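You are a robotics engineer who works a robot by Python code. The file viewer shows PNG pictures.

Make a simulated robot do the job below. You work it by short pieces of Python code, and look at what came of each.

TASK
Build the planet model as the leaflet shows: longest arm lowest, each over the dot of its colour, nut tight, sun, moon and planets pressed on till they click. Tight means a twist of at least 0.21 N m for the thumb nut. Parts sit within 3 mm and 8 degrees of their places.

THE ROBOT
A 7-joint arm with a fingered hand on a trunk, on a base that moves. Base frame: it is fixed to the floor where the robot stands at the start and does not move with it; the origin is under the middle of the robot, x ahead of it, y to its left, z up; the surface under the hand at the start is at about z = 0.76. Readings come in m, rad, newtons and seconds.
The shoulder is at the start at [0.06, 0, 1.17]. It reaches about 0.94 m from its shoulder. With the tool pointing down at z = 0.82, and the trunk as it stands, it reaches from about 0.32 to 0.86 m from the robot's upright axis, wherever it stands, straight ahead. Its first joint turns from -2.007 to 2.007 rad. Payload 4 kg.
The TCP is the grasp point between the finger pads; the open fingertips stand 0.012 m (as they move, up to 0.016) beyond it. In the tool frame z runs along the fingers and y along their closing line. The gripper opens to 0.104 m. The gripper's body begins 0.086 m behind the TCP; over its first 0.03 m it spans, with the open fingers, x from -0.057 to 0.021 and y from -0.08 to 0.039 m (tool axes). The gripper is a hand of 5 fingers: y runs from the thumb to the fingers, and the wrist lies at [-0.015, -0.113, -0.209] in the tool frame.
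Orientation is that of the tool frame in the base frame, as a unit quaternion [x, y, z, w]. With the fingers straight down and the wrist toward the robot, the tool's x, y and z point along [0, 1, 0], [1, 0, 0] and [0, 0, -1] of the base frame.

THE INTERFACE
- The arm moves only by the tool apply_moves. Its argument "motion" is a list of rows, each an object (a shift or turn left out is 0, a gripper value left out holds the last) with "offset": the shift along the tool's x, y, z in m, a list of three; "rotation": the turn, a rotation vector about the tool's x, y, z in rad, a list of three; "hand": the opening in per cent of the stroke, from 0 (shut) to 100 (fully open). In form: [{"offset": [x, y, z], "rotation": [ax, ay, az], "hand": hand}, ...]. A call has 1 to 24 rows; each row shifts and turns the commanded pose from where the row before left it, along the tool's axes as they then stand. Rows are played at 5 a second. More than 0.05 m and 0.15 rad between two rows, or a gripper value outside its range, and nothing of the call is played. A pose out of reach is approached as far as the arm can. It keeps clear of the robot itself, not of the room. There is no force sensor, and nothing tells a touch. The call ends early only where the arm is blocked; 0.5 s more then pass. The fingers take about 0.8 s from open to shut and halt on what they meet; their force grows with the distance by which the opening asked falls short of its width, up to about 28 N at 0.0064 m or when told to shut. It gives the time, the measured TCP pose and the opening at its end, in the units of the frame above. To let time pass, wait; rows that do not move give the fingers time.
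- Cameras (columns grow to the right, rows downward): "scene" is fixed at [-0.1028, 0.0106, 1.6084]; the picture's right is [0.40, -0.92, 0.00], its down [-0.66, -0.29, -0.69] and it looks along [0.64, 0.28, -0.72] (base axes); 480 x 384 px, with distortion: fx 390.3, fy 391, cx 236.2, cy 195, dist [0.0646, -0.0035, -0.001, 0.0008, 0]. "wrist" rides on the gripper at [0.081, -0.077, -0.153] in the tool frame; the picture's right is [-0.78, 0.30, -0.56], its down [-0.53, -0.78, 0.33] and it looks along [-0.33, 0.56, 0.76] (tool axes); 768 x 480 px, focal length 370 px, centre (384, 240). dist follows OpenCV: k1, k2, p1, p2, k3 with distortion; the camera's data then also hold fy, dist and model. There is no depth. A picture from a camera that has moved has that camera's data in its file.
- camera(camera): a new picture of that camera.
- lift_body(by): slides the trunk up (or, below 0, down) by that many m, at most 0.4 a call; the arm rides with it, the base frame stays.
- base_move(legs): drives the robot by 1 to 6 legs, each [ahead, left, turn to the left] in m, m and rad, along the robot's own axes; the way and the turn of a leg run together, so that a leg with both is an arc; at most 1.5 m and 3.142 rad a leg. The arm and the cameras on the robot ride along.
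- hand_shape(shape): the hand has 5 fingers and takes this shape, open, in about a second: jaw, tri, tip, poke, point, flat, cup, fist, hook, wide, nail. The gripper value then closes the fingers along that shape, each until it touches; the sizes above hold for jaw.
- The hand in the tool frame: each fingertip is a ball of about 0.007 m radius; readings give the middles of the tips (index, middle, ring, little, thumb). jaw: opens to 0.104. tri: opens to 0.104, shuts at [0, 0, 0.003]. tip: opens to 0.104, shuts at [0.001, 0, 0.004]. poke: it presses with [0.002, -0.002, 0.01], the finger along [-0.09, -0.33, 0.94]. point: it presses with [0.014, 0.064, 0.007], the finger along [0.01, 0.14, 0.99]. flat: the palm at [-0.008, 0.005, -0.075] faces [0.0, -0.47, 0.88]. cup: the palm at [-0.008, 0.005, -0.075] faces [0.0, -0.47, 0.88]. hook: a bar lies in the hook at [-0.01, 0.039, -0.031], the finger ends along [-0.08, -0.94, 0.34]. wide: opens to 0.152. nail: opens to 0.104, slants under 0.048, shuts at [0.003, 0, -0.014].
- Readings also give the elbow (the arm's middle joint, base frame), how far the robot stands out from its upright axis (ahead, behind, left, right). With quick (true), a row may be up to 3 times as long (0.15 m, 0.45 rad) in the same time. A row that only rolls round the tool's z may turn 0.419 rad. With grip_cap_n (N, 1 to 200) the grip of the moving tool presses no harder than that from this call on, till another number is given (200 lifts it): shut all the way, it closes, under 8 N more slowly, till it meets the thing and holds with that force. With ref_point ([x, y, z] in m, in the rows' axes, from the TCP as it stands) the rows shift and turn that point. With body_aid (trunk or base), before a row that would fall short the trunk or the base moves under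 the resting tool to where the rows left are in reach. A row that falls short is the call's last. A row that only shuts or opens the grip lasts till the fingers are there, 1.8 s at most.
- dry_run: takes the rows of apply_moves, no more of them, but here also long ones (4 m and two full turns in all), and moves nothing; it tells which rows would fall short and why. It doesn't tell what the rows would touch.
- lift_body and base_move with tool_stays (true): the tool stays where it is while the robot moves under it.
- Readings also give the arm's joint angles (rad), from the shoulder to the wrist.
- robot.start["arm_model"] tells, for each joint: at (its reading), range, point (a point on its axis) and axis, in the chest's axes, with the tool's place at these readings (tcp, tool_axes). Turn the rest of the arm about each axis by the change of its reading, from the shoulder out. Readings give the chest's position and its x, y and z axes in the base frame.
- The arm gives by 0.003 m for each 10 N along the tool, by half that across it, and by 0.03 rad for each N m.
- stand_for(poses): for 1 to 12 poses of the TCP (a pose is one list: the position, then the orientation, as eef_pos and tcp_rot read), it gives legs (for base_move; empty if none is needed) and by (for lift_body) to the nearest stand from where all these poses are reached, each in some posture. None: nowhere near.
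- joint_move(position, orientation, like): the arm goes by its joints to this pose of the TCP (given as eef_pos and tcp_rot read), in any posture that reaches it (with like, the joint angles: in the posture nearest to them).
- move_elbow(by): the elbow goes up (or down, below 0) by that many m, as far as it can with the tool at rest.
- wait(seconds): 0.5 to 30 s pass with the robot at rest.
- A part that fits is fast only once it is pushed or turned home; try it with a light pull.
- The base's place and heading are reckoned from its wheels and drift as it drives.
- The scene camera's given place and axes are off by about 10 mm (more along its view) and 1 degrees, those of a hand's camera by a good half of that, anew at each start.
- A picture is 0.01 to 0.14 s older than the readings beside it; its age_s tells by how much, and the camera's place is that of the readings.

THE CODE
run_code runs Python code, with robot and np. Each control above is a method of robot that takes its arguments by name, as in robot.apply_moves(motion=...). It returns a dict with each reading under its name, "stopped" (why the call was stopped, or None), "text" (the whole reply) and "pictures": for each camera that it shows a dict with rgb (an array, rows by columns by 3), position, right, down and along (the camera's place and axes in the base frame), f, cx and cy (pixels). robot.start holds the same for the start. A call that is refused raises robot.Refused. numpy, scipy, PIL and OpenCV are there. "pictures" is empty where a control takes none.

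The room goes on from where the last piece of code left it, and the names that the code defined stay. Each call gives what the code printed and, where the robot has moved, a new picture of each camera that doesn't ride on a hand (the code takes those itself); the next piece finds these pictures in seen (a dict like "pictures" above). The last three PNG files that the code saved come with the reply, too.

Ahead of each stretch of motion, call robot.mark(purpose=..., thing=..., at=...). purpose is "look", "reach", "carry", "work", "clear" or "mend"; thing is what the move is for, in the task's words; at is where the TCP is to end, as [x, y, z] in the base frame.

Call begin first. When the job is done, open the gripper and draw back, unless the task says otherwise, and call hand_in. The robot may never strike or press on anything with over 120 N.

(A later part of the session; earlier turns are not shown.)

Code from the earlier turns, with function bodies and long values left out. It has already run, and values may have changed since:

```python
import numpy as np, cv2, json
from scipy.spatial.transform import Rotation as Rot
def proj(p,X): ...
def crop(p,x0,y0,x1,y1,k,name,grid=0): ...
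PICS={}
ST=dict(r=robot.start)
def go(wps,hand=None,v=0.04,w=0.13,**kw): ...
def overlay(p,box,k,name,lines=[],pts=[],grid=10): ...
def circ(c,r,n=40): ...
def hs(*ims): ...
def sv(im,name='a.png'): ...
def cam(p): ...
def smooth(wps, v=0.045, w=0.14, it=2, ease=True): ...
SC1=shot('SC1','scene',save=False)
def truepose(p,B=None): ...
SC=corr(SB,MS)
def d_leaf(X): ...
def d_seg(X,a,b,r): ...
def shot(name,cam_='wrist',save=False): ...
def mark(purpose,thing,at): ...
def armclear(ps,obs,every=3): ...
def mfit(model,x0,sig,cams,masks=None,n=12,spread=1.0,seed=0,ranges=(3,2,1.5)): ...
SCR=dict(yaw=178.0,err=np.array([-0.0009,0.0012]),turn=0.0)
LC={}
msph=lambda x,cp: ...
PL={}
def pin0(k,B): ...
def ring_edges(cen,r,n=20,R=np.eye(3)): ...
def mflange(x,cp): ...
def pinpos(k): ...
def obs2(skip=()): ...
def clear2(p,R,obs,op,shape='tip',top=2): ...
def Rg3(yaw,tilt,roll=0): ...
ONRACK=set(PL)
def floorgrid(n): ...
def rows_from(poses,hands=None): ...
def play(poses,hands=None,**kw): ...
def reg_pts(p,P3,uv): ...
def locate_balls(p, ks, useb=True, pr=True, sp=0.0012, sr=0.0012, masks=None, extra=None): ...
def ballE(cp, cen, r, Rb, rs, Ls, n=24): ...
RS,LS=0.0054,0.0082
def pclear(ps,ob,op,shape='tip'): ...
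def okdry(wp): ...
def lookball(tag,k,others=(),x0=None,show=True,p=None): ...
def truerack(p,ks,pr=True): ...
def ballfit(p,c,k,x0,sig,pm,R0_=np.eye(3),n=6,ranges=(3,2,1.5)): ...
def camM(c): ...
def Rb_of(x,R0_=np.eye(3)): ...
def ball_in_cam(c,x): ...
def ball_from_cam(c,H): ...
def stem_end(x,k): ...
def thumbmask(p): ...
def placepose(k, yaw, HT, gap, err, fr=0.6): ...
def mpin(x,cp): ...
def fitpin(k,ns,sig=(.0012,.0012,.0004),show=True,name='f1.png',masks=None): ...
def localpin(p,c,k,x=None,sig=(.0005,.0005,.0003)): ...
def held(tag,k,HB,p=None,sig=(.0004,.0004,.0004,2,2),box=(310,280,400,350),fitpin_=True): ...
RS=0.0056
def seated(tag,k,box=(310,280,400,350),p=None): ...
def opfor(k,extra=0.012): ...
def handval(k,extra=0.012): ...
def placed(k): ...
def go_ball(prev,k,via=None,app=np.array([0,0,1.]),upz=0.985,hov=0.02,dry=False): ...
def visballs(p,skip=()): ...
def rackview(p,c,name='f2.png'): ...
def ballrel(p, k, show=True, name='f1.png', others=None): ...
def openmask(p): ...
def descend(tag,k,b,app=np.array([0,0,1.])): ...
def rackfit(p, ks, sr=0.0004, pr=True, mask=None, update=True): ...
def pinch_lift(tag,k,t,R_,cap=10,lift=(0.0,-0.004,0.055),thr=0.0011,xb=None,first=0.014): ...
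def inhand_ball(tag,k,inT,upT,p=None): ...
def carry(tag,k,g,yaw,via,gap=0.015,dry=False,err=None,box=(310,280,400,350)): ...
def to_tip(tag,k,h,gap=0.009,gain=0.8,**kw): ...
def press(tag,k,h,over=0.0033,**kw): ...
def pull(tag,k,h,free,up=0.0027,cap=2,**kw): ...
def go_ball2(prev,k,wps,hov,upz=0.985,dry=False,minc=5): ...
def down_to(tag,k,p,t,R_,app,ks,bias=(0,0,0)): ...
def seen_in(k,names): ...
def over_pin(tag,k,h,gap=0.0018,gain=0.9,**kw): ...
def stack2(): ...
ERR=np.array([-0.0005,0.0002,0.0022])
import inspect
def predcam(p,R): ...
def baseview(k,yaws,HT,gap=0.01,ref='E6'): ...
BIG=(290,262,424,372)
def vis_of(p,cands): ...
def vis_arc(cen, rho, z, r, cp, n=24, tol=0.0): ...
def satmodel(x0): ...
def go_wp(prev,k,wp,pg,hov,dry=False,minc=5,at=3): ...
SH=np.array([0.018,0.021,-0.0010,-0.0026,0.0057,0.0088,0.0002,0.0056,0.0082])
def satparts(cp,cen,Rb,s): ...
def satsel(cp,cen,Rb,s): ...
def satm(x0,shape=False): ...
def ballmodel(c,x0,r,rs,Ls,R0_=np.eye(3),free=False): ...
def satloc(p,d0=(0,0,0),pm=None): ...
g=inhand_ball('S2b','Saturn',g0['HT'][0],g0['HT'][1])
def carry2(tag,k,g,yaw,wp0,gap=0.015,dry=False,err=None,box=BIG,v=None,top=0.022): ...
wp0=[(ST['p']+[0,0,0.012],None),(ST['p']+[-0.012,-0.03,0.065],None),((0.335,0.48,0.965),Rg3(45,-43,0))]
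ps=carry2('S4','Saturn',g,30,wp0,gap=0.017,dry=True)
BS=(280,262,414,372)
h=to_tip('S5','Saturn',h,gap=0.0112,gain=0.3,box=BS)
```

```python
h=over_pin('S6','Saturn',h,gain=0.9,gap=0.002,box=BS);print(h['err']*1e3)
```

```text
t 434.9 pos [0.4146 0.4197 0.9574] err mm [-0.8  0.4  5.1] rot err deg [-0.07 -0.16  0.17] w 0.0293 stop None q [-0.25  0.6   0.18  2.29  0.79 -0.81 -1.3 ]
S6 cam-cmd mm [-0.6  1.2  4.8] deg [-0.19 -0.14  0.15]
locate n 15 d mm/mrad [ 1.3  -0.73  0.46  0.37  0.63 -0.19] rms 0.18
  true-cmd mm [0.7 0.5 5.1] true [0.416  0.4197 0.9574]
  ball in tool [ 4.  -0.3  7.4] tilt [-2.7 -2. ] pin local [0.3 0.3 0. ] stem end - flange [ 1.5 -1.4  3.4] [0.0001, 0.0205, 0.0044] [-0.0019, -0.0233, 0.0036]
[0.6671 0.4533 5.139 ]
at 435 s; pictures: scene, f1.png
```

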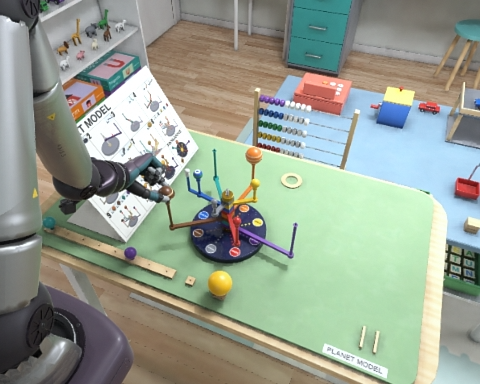

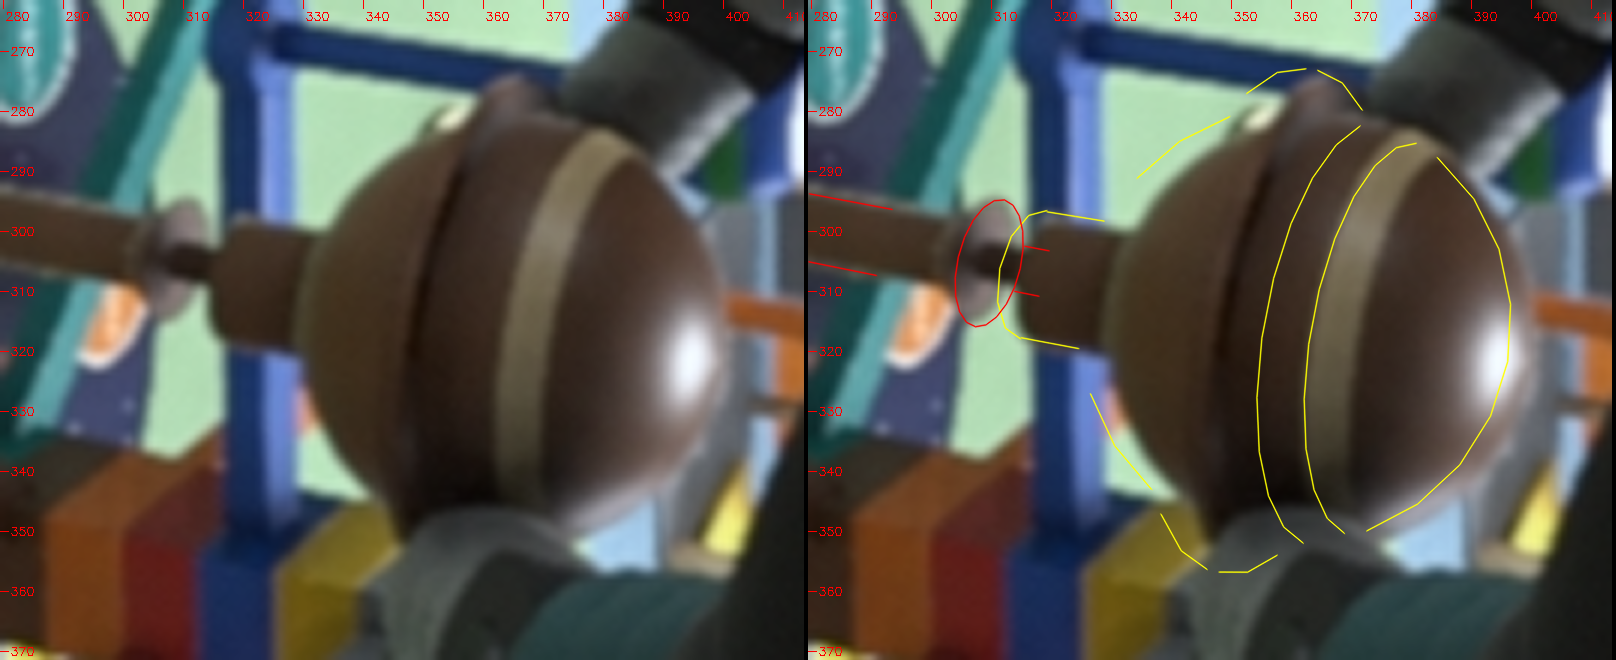

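```python
p=PICS['S6'];c=h['c'];x0=h['x']+[0,0,0.0024,0,0];x0[3:]=0
x=mfit(satm(x0),x0,[.0012,.0012,.0012,4,4],[c],masks=[thumbmask(p)],n=14,ranges=(3,2,1.5))
X=localpin(p,c,'Saturn',x);print('ball in tool',(h['R'].T@(x[:3]-h['t'])*1e3).round(1),'tilt',x[3:].round(1),'centre-pin',((x[:3]-X)*1e3).round(1),'stem end',((stem_end(x,'Saturn')-X)*1e3).round(1),'pin',((X-pinpos('Saturn'))*1e3).round(1))
los=x[:3]-c['position'];print('los',los/np.linalg.norm(los))
b=(285,268,405,362);sv(hs(crop(p,*b,7,None,10),overlay(c,b,7,None,satm(x)(x,c['position'])+[(e,(255,0,0)) for e in mpin(X,c['position'])])),'f1.png')
b=(288,285,338,325);sv(hs(*[np.array(crop(PICS[n],*b,12,None,10)) for n in ('S4','S5','S6')]),'f2.png')
```

```text
scores [66, 66, 66, 66, 66]
fit [ 0.4174  0.4169  0.9513 -0.3294  1.4522] sd [0.0003 0.0002 0.0002 0.1992 0.204 ] med 0.15 92
ball in tool [ 1.8 -0.2  6.7] tilt [-0.3  1.5] centre-pin [ 1.6 -1.4 31.9] stem end [ 0.9 -1.6  5.7] pin [-0.1  0.6 -0.3]
los [ 0.7538 -0.5532 -0.3545]
at 435 s; pictures: f1.png, f2.png
```

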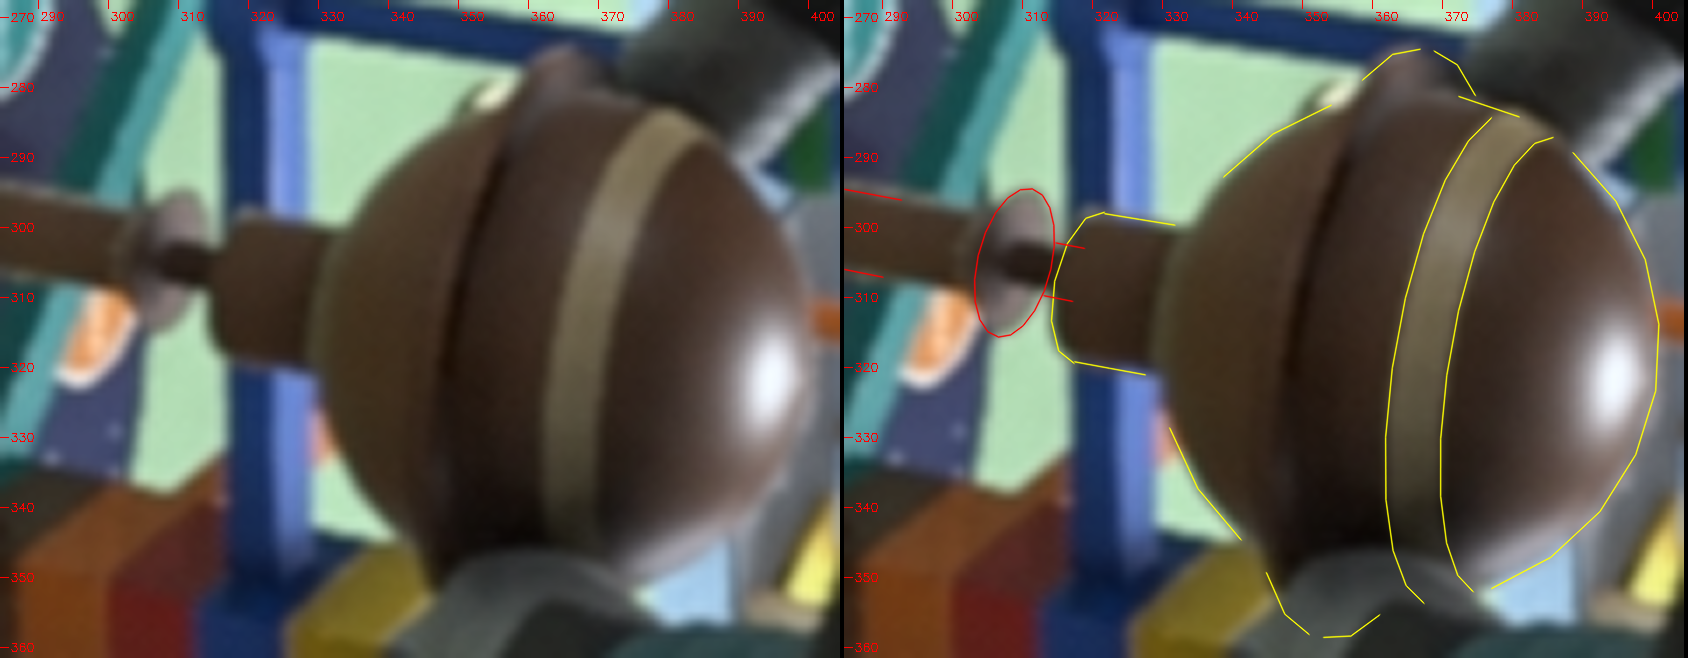

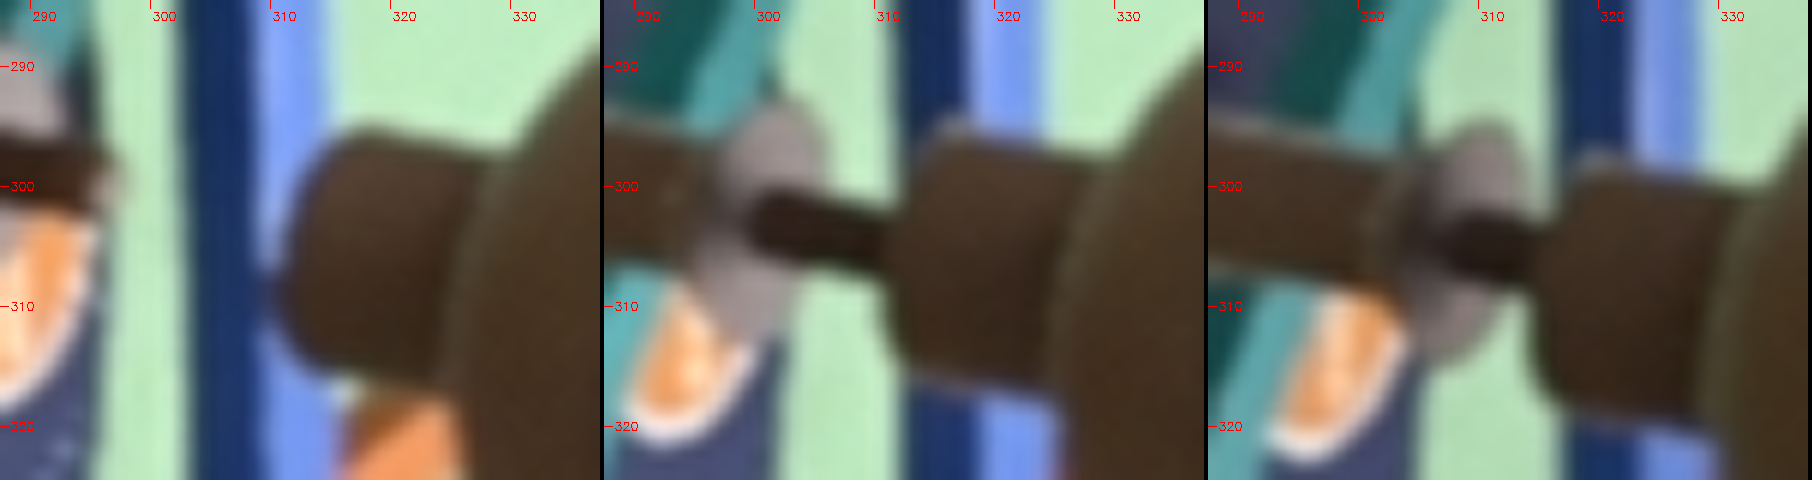

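```python
def sceneavg(n=12):
    L=[robot.camera(camera='scene')['pictures']['scene'] for _ in range(n)];p=dict(L[-1]);p['rgb']=np.mean([a['rgb'].astype(float) for a in L],0);return p
SA=sceneavg(12);print({k:v for k,v in SA.items() if k!='rgb'})
im=SA['rgb'][172:232,148:192];im=np.clip((im/255)**0.7*255,0,255).astype(np.uint8)
sv(np.hstack([cv2.resize(im,None,fx=16,fy=16,interpolation=cv2.INTER_CUBIC),cv2.resize(im,None,fx=16,fy=16,interpolation=cv2.INTER_NEAREST)]),'f1.png')
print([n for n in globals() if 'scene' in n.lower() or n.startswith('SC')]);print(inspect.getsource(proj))
```

```text
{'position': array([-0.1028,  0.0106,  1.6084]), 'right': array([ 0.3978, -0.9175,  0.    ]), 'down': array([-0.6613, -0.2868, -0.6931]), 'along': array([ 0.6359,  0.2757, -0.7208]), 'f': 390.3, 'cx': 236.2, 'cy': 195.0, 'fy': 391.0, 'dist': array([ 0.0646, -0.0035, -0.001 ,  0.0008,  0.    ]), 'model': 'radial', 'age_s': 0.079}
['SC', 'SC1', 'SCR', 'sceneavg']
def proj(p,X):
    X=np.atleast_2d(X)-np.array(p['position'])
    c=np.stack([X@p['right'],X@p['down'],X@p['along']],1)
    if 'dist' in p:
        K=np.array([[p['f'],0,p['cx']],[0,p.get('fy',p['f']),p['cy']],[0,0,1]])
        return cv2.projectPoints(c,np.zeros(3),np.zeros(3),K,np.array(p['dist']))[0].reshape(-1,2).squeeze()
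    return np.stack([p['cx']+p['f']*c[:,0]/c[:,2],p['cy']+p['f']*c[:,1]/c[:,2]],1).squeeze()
at 435 s; pictures: f1.png
```

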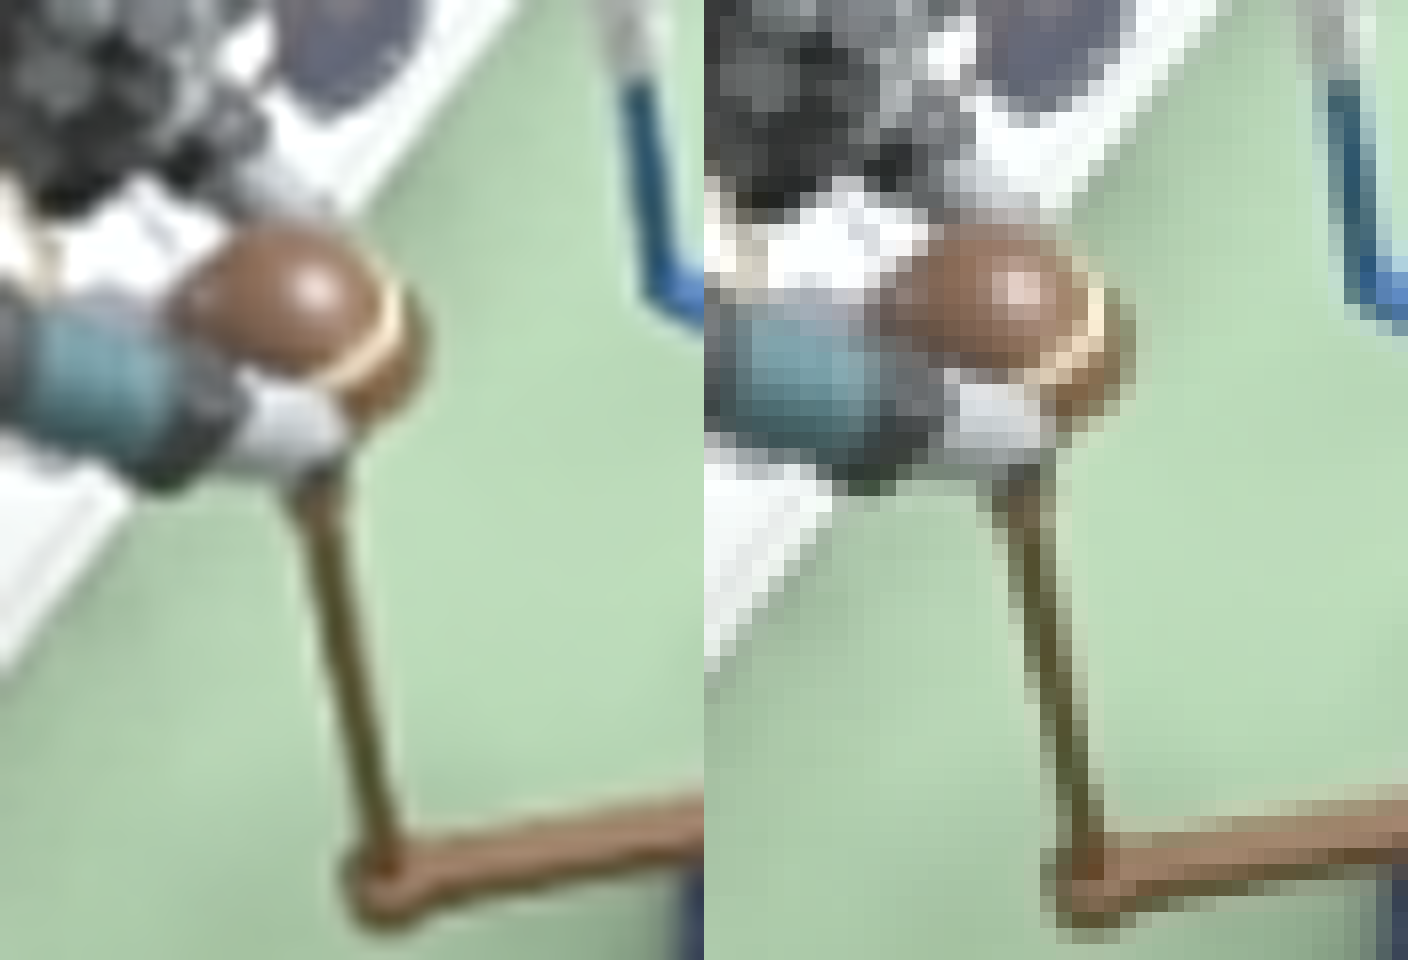

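```python
print(type(SC),type(SC1),type(SCR))
def sat_scene(SA,xb,X,rows=range(207,222),erows=range(191,197)):
    I=SA['rgb'];out=[]
    for gam in (1.0,2.2):
        Gc=(I[:,:,1]/255)**gam;cx=[];wd=[]
        for y in rows:
            x0=int(round(167.5+(y-205)*0.19));seg=Gc[y,x0-5:x0+6];bg=np.linspace(seg[0],seg[-1],11);d=np.clip(bg-seg,0,None);cx.append(x0-5+(d*np.arange(11)).sum()/d.sum());wd.append(d.sum()/d.max())
        pl=np.polyfit(list(rows),cx,1)
        A=proj(SA,np.array([X-[0,0,0.1],X]));sh=np.mean([np.polyval(pl,y)-np.interp(y,A[::-1,1],A[::-1,0]) for y in rows])
        ex=[]
        for y in erows:
            seg=Gc[y,170:180];bg=seg[-2:].mean();j=int(np.argmin(seg[2:6]))+2;fg=seg[j];ex.append(170+j+0.5+np.clip((bg-seg[j+1:])/(bg-fg),0,1).sum())
        C=proj(SA,circ(xb[:3]+[0,0,-0.0018],0.021,200));print('gam',gam,'rod slope',pl[0].round(3),'model',((A[0,0]-A[1,0])/(A[0,1]-A[1,1])).round(3),'shift',sh.round(2),'rod w',np.mean(wd).round(2),'edge',np.round(ex,2),'model max',(C[:,0].max()+sh).round(2),'at row',C[C[:,0].argmax(),1].round(1),'flange row',A[1,1].round(1))
sat_scene(SA,x,pinpos('Saturn'))
print(SA['rgb'][192:196,168:179,1].round());print(SA['rgb'][212:214,163:175,1].round())
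```

```text
<class 'dict'> <class 'dict'> <class 'dict'>
gam 1.0 rod slope 0.193 model 0.188 shift 0.61 rod w 2.5 edge [174.43 174.72 174.69 174.4  174.18 173.62] model max 175.2 at row 192.6 flange row 202.3
gam 2.2 rod slope 0.191 model 0.188 shift 0.63 rod w 2.82 edge [174.62 174.87 174.86 174.6  174.41 173.85] model max 175.22 at row 192.6 flange row 202.3
[[100. 106. 107. 152. 228. 106. 116. 185. 194. 196. 200.]
 [ 86. 111. 146. 201. 177.  97. 112. 184. 197. 200. 204.]
 [ 86. 151. 196. 164. 103.  84. 122. 191. 200. 202. 204.]
 [167. 183. 151.  92.  77.  80. 134. 194. 200. 202. 204.]]
[[198. 200. 201. 204. 206.  78.  50. 108. 193. 205. 205. 206.]
 [198. 199. 201. 204. 206. 102.  50.  88. 182. 205. 205. 205.]]
at 435 s; pictures: none, as the robot has not moved
```

```python
mark('mend','Saturn',ST['p']+[0,0,0.004])
go([(ST['p']+[0,0,0.0042],None,0.0025)])
p=shot('S7');c,t,R_=truepose(p);LC['S7']=c
x0=np.r_[t+R_@np.array([0.0032,-0.0003,0.007]),0,0];x=mfit(satm(x0),x0,[.001,.001,.001,4,4],[c],masks=[thumbmask(p)],n=12,ranges=(3,2,1.5))
h=held('S7','Saturn',ball_in_cam(c,x),p=p,box=BS);print(h['err']*1e3)
SA=sceneavg(10);sat_scene(SA,h['x'],pinpos('Saturn'),erows=range(190,196));print('centre-pinpos',((h['x'][:3]-pinpos('Saturn'))*1e3).round(1))
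b=(288,285,338,325);sv(hs(*[np.array(crop(PICS[n],*b,12,None,10)) for n in ('S5','S6','S7')]),'f2.png')
```

```text
t 435.7 pos [0.4144 0.4194 0.9597] err mm [-1.   0.1  3.2] rot err deg [-0.03 -0.01  0.29] w 0.0296 stop None q [-0.25  0.59  0.18  2.3   0.79 -0.8  -1.3 ]
S7 cam-cmd mm [-0.6  0.2  1.2] deg [-0.05 -0.06  0.19]
locate n 13 d mm/mrad [ 0.6  -0.16  1.04 -0.18  0.45  0.02] rms 0.18
  true-cmd mm [-0.  -0.   2.2] true [0.4154 0.4193 0.9586]
scores [75, 75, 75, 75, 75]
fit [ 0.4171  0.4164  0.9512 -0.1275  0.2469] sd [0.0002 0.0002 0.0001 0.1879 0.1809] med 0.14 97
locate n 13 d mm/mrad [ 0.6  -0.16  1.04 -0.18  0.45  0.02] rms 0.18
  true-cmd mm [-0.  -0.   2.2] true [0.4154 0.4193 0.9586]
  ball in tool [2.5 0.1 7.8] tilt [-0.1  0.2] pin local [-0.1  0.4 -0.2] stem end - flange [ 1.2 -1.7  5.4] [0.0001, 0.0205, 0.0044] [-0.0011, -0.024, 0.0027]
[-0.0042 -0.0138  2.1662]
gam 1.0 rod slope 0.19 model 0.188 shift 0.63 rod w 2.49 edge [174.11 174.23 174.45 174.42 174.32 174.05] model max 175.35 at row 192.8 flange row 202.3
gam 2.2 rod slope 0.187 model 0.188 shift 0.65 rod w 2.81 edge [174.24 174.43 174.63 174.63 174.54 174.27] model max 175.37 at row 192.8 flange row 202.3
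centre-pinpos [ 1.3 -1.3 31.5]
at 436 s; pictures: scene, f1.png, f2.png
```

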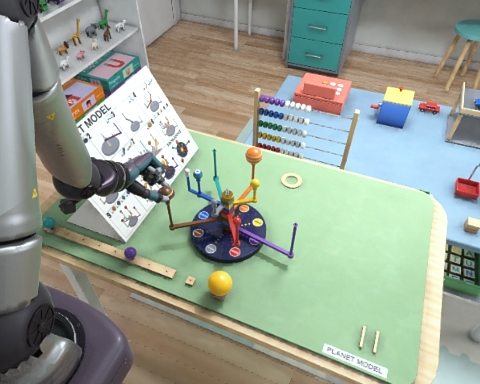

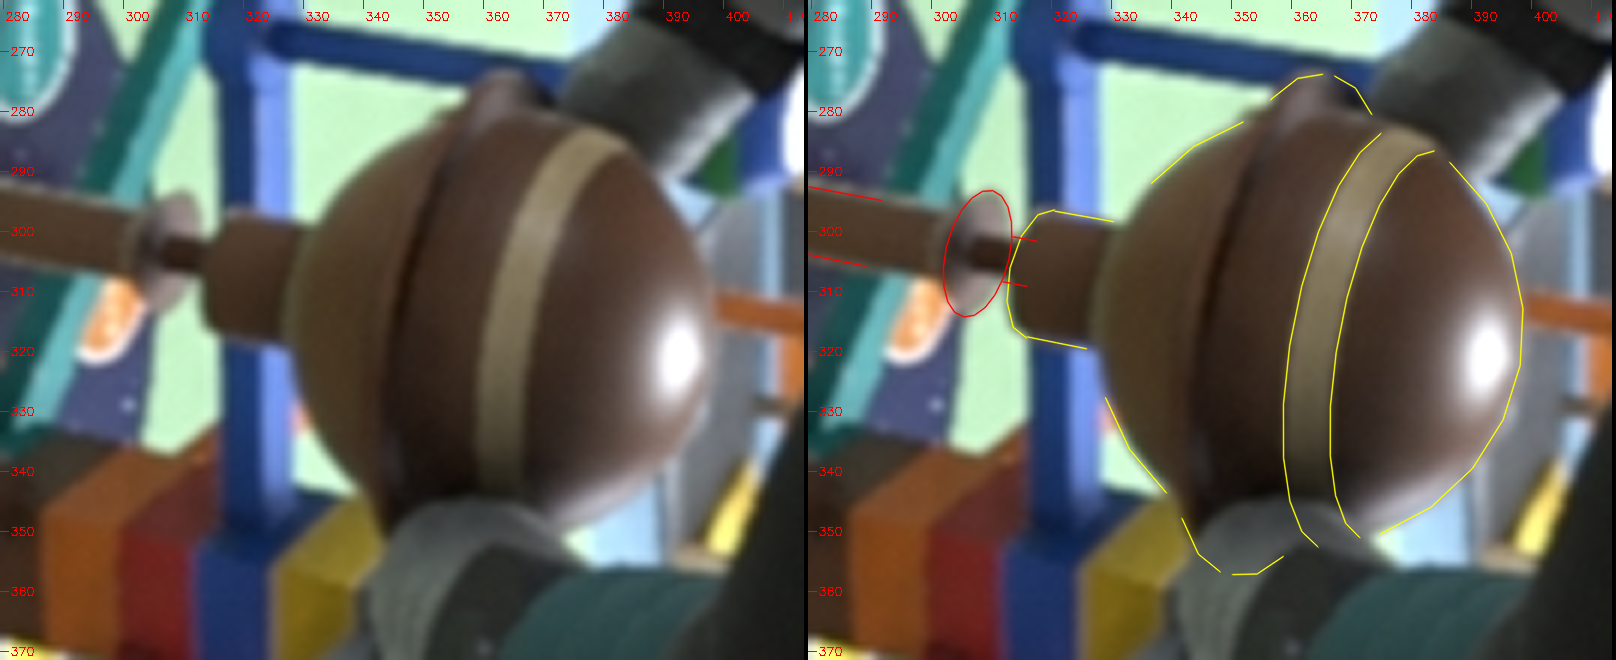

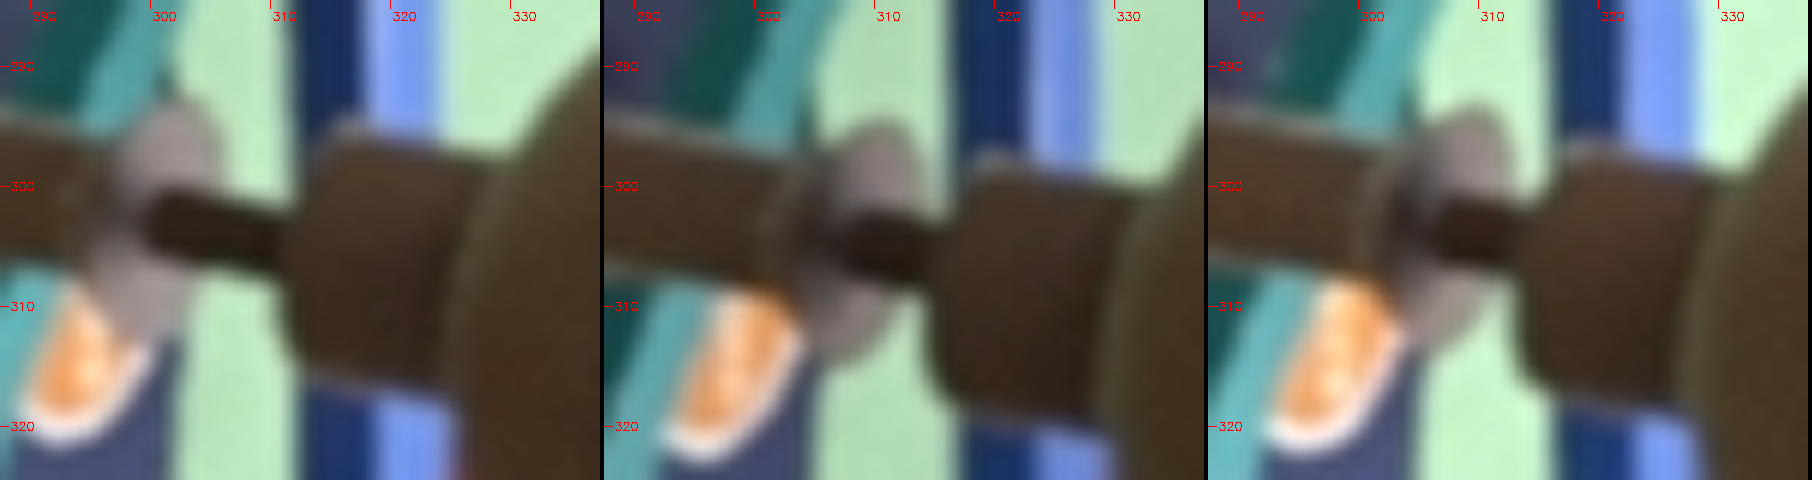

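```python
go([(ST['p']+[0.0002,0.0008,0.002],None,0.002)])
def sat_look(tag,prev,inT):
    p=shot(tag);c,t,R_=truepose(p);LC[tag]=c
    x0=np.r_[t+R_@np.array(inT),0,0];x=mfit(satm(x0),x0,[.0008,.0008,.0008,3,3],[c],masks=[thumbmask(p)],n=12,ranges=(3,2,1.5))
    h=held(tag,'Saturn',ball_in_cam(c,x),p=p,box=BS);o=h['off'];print('err',(h['err']*1e3).round(1),'along',round((o[0]*.81-o[1]*.59)*1e3,1),'cross',round((o[0]*.59+o[1]*.81)*1e3,1))
    SA=sceneavg(10);sat_scene(SA,h['x'],pinpos('Saturn'),erows=range(189,197));d=h['x'][:3]-pinpos('Saturn');print('centre-pinpos',(d*1e3).round(1),'scene-right',round((d[0]*.62-d[1]*.79)*1e3,1))
    b=(288,285,338,325);sv(hs(*[np.array(crop(PICS[n],*b,12,None,10)) for n in prev+[tag]]),'f2.png');return h
h=sat_look('S8',['S6','S7'],[0.0033,-0.0002,0.0078])
```

```text
t 436.6 pos [0.4145 0.4208 0.9602] err mm [-1.1  0.7  1.7] rot err deg [ 0.12 -0.14  0.09] w 0.0292 stop None q [-0.26  0.58  0.18  2.3   0.8  -0.79 -1.31]
S8 cam-cmd mm [-1.   1.7  1.4] deg [ 0.04 -0.03  0.16]
locate n 15 d mm/mrad [ 0.65 -1.86  0.92 -0.3   0.85 -0.12] rms 0.17
  true-cmd mm [-0.4 -0.2  2.3] true [0.4152 0.4199 0.9608]
scores [73, 73, 73, 73, 73]
fit [ 0.4169  0.4178  0.9521  1.5193 -0.5159] sd [0.0002 0.0002 0.0001 0.1796 0.1823] med 0.12 94
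locate n 15 d mm/mrad [ 0.65 -1.86  0.92 -0.3   0.85 -0.12] rms 0.17
  true-cmd mm [-0.4 -0.2  2.3] true [0.4152 0.4199 0.9608]
  ball in tool [3.8 0.4 8.3] tilt [ 1.6 -0.5] pin local [ 0.   0.1 -0. ] stem end - flange [1.3 0.7 6.2] [0.0001, 0.0205, 0.0044] [0.0013, -0.0242, 0.0034]
err [-0.4 -0.2  2.3] along 0.6 cross 1.3
gam 1.0 rod slope 0.189 model 0.188 shift 0.64 rod w 2.5 edge [173.62 173.93 174.06 174.04 174.13 173.93 173.43 173.03] model max 174.77 at row 192.4 flange row 202.3
gam 2.2 rod slope 0.186 model 0.188 shift 0.66 rod w 2.82 edge [173.79 174.08 174.23 174.21 174.32 174.13 173.66 173.22] model max 174.79 at row 192.4 flange row 202.3
centre-pinpos [ 1.   0.1 32.3] scene-right 0.6
at 437 s; pictures: scene, f1.png, f2.png
```

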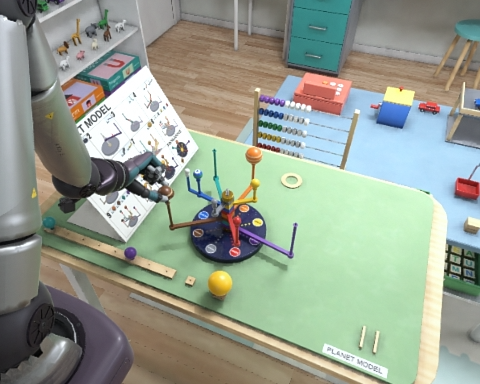

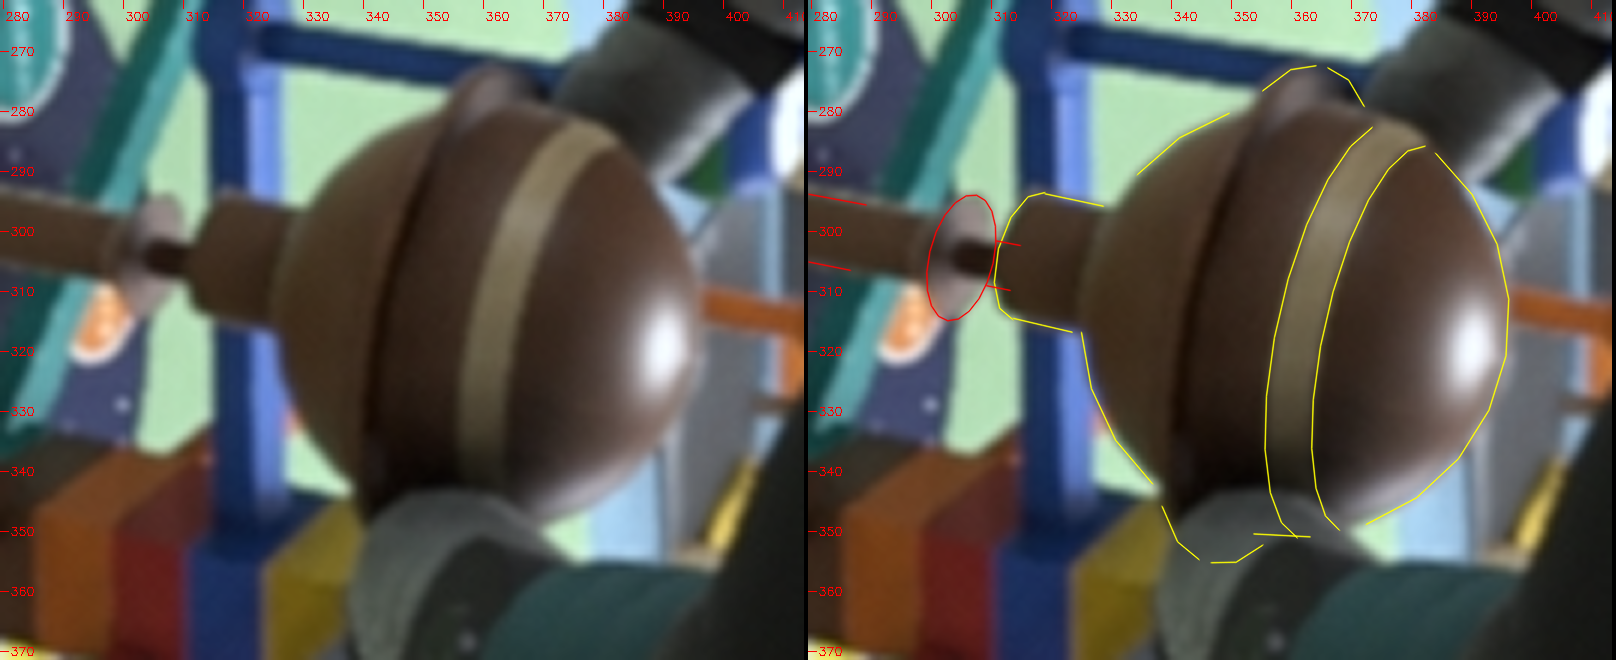

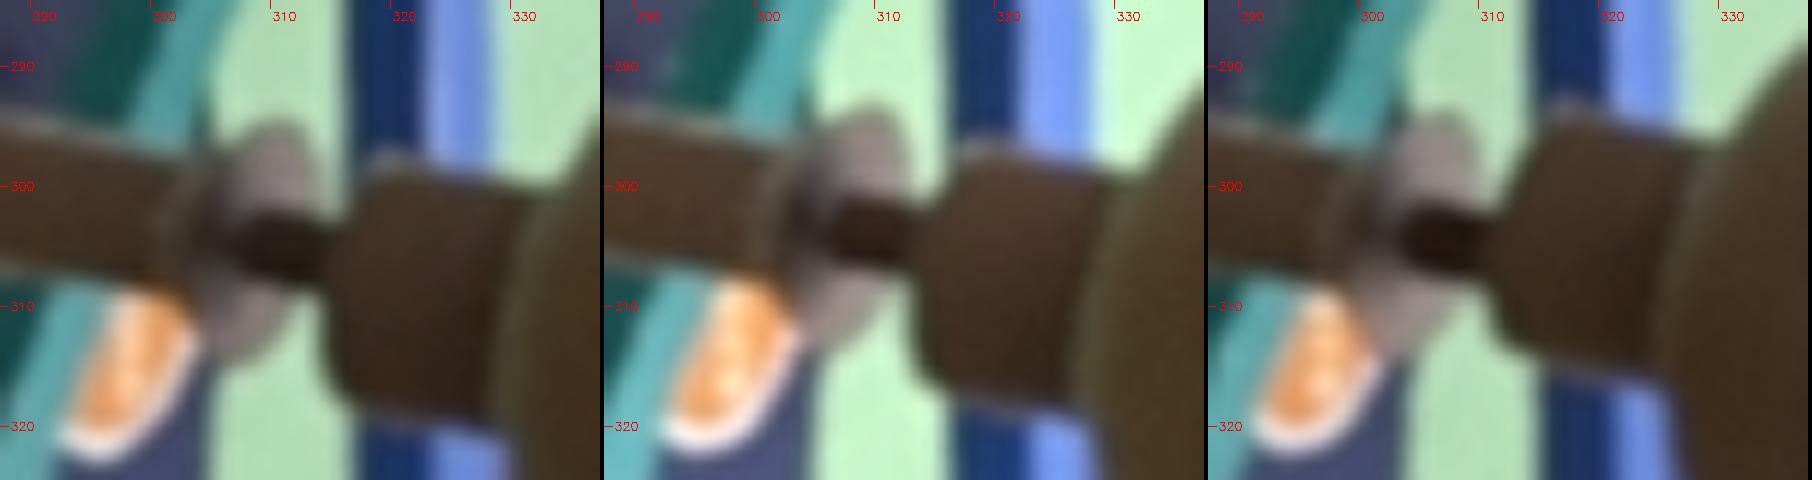

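```python
mark('work','Saturn',pinpos('Saturn')+[0,0,0.018+LS+0.009])
p0=ST['p'].copy();d=np.array([-0.0004,-0.0006,0])
play([(p0+d+[0,0,-z],ST['R']) for z in (0.0003,0.0015,0.0027,0.004)])
h=sat_look('S9',['S7','S8'],[0.0033,0.0002,0.008])
```

```text
t 438.1 pos [0.4169 0.4179 0.9577] err mm [ 1.6 -1.6  3.2] rot err deg [ 0.06 -0.24  0.11] w 0.0297 stop None q [-0.25  0.6   0.18  2.29  0.79 -0.8  -1.3 ]
S9 cam-cmd mm [ 0.7 -1.1  4.4] deg [-0.1  -0.05  0.12]
locate n 14 d mm/mrad [ 0.88  0.25 -0.34  0.63  0.76  0.75] rms 0.14
  true-cmd mm [ 1.6 -0.7  3.9] true [0.4169 0.4188 0.9584]
scores [70, 70, 69, 37, 37]
fit [0.4189 0.4158 0.951  3.4176 3.0164] sd [0.0002 0.0002 0.0001 0.1848 0.1922] med 0.13 93
locate n 14 d mm/mrad [ 0.88  0.25 -0.34  0.63  0.76  0.75] rms 0.14
  true-cmd mm [ 1.6 -0.7  3.9] true [0.4169 0.4188 0.9584]
  ball in tool [2.3 0.4 8. ] tilt [3.5 3. ] pin local [ 0.3  0.8 -0.1] stem end - flange [ 1.4 -1.1  5.3] [0.0001, 0.0205, 0.0044] [-0.0019, -0.0243, 0.0037]
err [ 1.6 -0.7  3.9] along 1.8 cross -0.0
gam 1.0 rod slope 0.193 model 0.188 shift 0.62 rod w 2.5 edge [174.49 173.31 174.76 174.79 174.8  174.71 174.2  173.83] model max 175.96 at row 192.4 flange row 202.3
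gam 2.2 rod slope 0.191 model 0.188 shift 0.64 rod w 2.82 edge [174.56 173.48 174.82 174.87 174.9  174.85 174.42 174.05] model max 175.98 at row 192.4 flange row 202.3
centre-pinpos [ 3.1 -1.9 31.3] scene-right 3.4
at 438 s; pictures: scene, f1.png, f2.png
```

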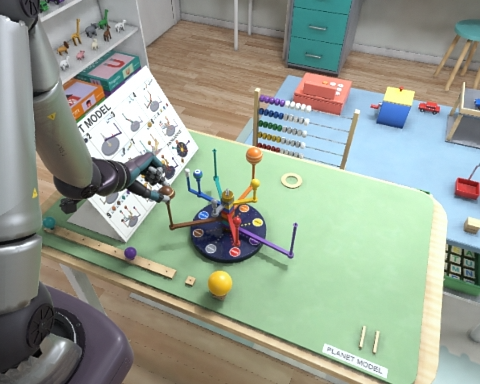

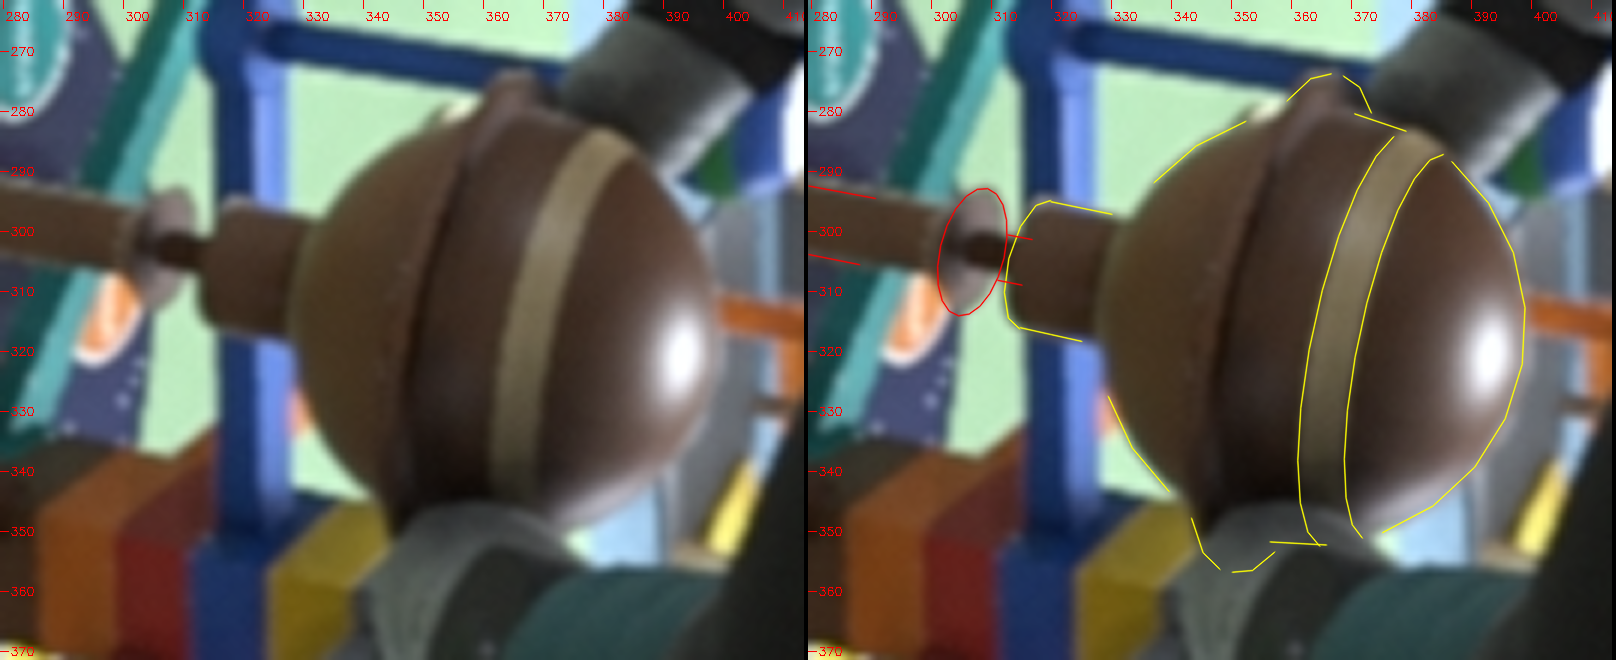

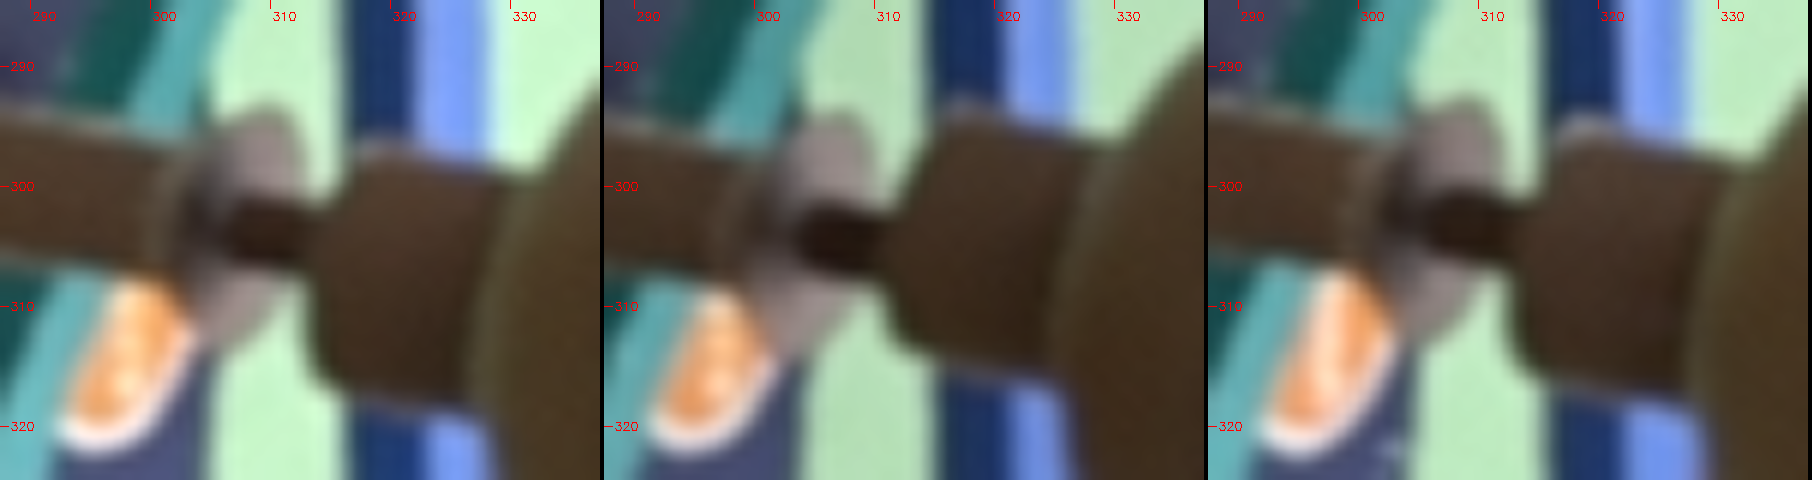

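```python
SA=sceneavg(16);SA9=SA
X=pinpos('Saturn');sh=np.array([0.62,0.0])
def scene_overlay(SA,xb,box=(156,182,182,212),kk=32,sh=np.array([0.62,0.0])):
    im=SA['rgb'][box[1]:box[3],box[0]:box[2]];im=np.clip((im/255)**0.7*255,0,255).astype(np.uint8);a=cv2.resize(im,None,fx=kk,fy=kk,interpolation=cv2.INTER_CUBIC);b=a.copy()
    E=[e for P_ in satparts(SA['position'],xb[:3],Rb_of(xb),SH) for e in P_];E2=mpin(X,SA['position'])
    for EE,col in ((E,(255,255,0)),(E2,(255,0,0))):
        for e in EE:
            u=((np.atleast_2d(proj(SA,e))+sh-np.array(box[:2])+0.5)*kk).astype(np.int32);cv2.polylines(b,[u],False,col,1,cv2.LINE_AA)
    return np.hstack([a,b])
sv(scene_overlay(SA,h['x']),'f1.png')
ims=[]
for n,k in [('M1','Jupiter'),('U0','Saturn'),('U1','Saturn'),('M5','Neptune')]:
    c_=LC[n] if n in LC else cam(PICS[n]);Xp=pinpos(k);u=proj(c_,Xp+[0,0,0.003]).astype(int);print(n,u)
    if not(20<u[0]<748 and 20<u[1]<460): continue
    ims.append(overlay(c_,(u[0]-18,u[1]-18,u[0]+18,u[1]+18),12,None,mpin(Xp,c_['position']),pts=[Xp+[0,0,z] for z in (0,0.006,0.007)],grid=0))
sv(hs(*ims),'f2.png')
```

```text
M1 [608  25]
U0 [505 111]
U1 [617  72]
M5 [523 409]
at 438 s; pictures: f1.png, f2.png
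```

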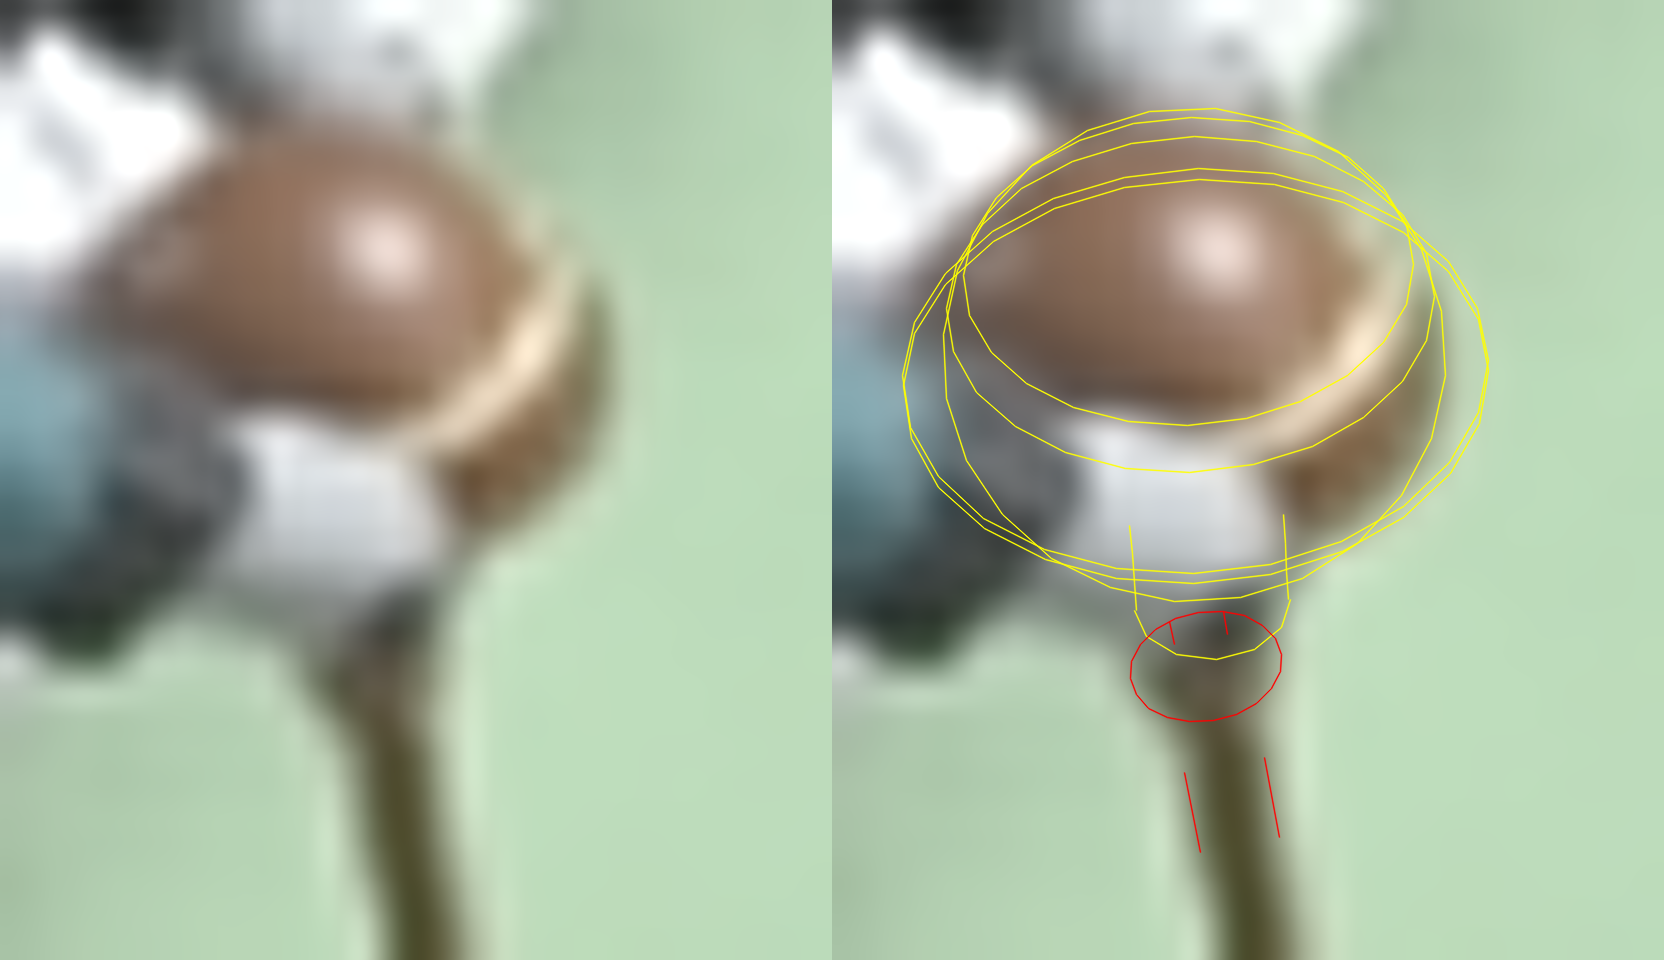

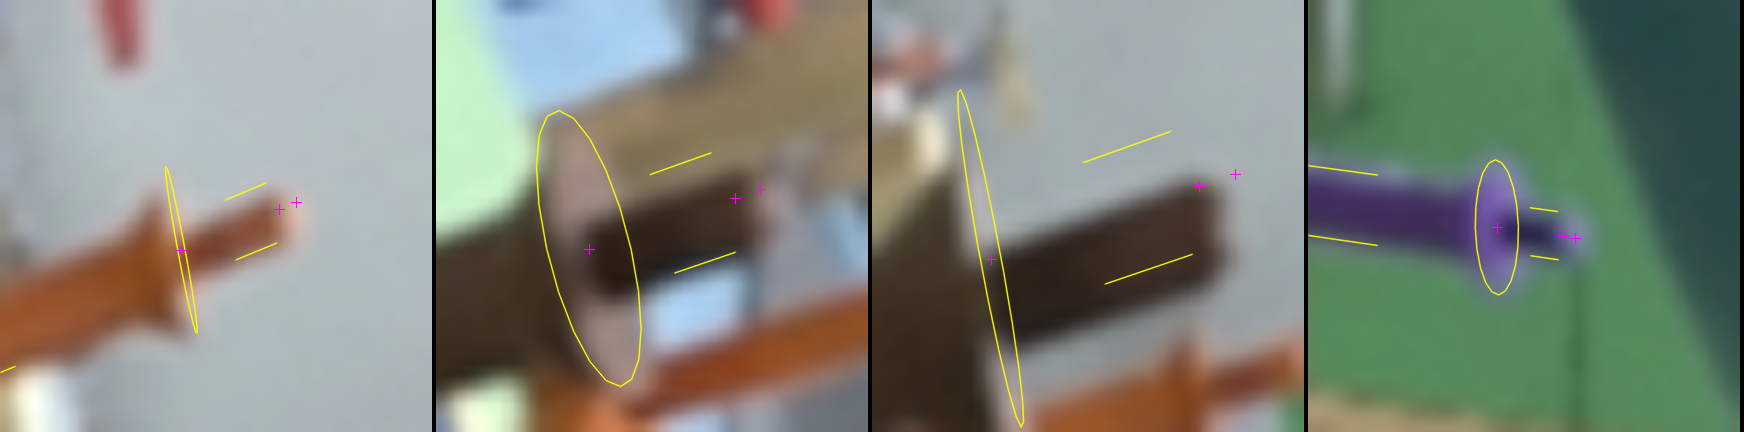

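```python
mark('mend','Saturn',ST['p']+[0,0,0.003])
p0=ST['p'].copy();R0s=ST['R'].copy();cb=R0s@np.array([0.004,0,0.0075]);ax=np.array([0.866,0.5,0])
def about(f,d):
    Q=Rot.from_rotvec(-ax*np.radians(4.8)*f).as_matrix();return (p0+cb-Q@cb+d,Q@R0s)
ps=[about(0,[0,0,0.0035]),about(0.4,[0,0,0.0065]),about(0.85,[0,-0.0003,0.0075]),about(1,[0,-0.0005,0.0058]),about(1,[0,-0.0005,0.0036])]
ob=obs2();ob.pop('Saturn_rod');print(clear2(ps[-1][0]-[0,0,0.008],ps[-1][1],ob,0.048));okdry([ps[-1]])
play(ps)
h=sat_look('S10',['S8','S9'],[0.0038,0.0,0.0078])
SA=sceneavg(12);sv(scene_overlay(SA,h['x']),'f3.png')
```

```text
[(64, 'index', 'moon_on'), (67, 'index', 'Earth_on')]
t 439.5 pos [0.4133 0.4198 0.9602] err mm [-1.6  0.2  2.3] rot err deg [ 0.15 -0.22  0.03] w 0.0287 stop None q [-0.29  0.63  0.19  2.3   0.83 -0.91 -1.34]
S10 cam-cmd mm [-0.2  0.3  2.3] deg [ 0.18 -0.13  0.08]
locate n 16 d mm/mrad [ 0.42 -0.2   0.38 -0.71  0.3   0.33] rms 0.2
  true-cmd mm [0.2 0.1 2.7] true [0.4151 0.4196 0.9607]
scores [79, 79, 78, 78, 78]
fit [ 0.4167  0.4173  0.9528 -1.5713 -1.8569] sd [0.0002 0.0002 0.0001 0.1683 0.1791] med 0.12 99
locate n 16 d mm/mrad [ 0.42 -0.2   0.38 -0.71  0.3   0.33] rms 0.2
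  true-cmd mm [0.2 0.1 2.7] true [0.4151 0.4196 0.9607]
  ball in tool [3.8 0.2 7.5] tilt [-1.6 -1.9] pin local [0.2 0.2 0. ] stem end - flange [ 1.5 -1.3  6.9] [-0.0002, 0.0227, 0.004] [-0.0001, -0.0242, 0.0027]
err [0.2 0.1 2.7] along 2.0 cross -0.2
gam 1.0 rod slope 0.191 model 0.188 shift 0.64 rod w 2.49 edge [174.4  174.15 174.43 174.36 174.37 174.24 173.85 173.22] model max 174.85 at row 192.3 flange row 202.3
gam 2.2 rod slope 0.189 model 0.188 shift 0.66 rod w 2.81 edge [174.52 174.31 174.6  174.56 174.59 174.46 174.09 173.41] model max 174.87 at row 192.3 flange row 202.3
centre-pinpos [ 0.8 -0.4 33.1] scene-right 0.8
at 440 s; pictures: scene, f1.png, f2.png, f3.png
```

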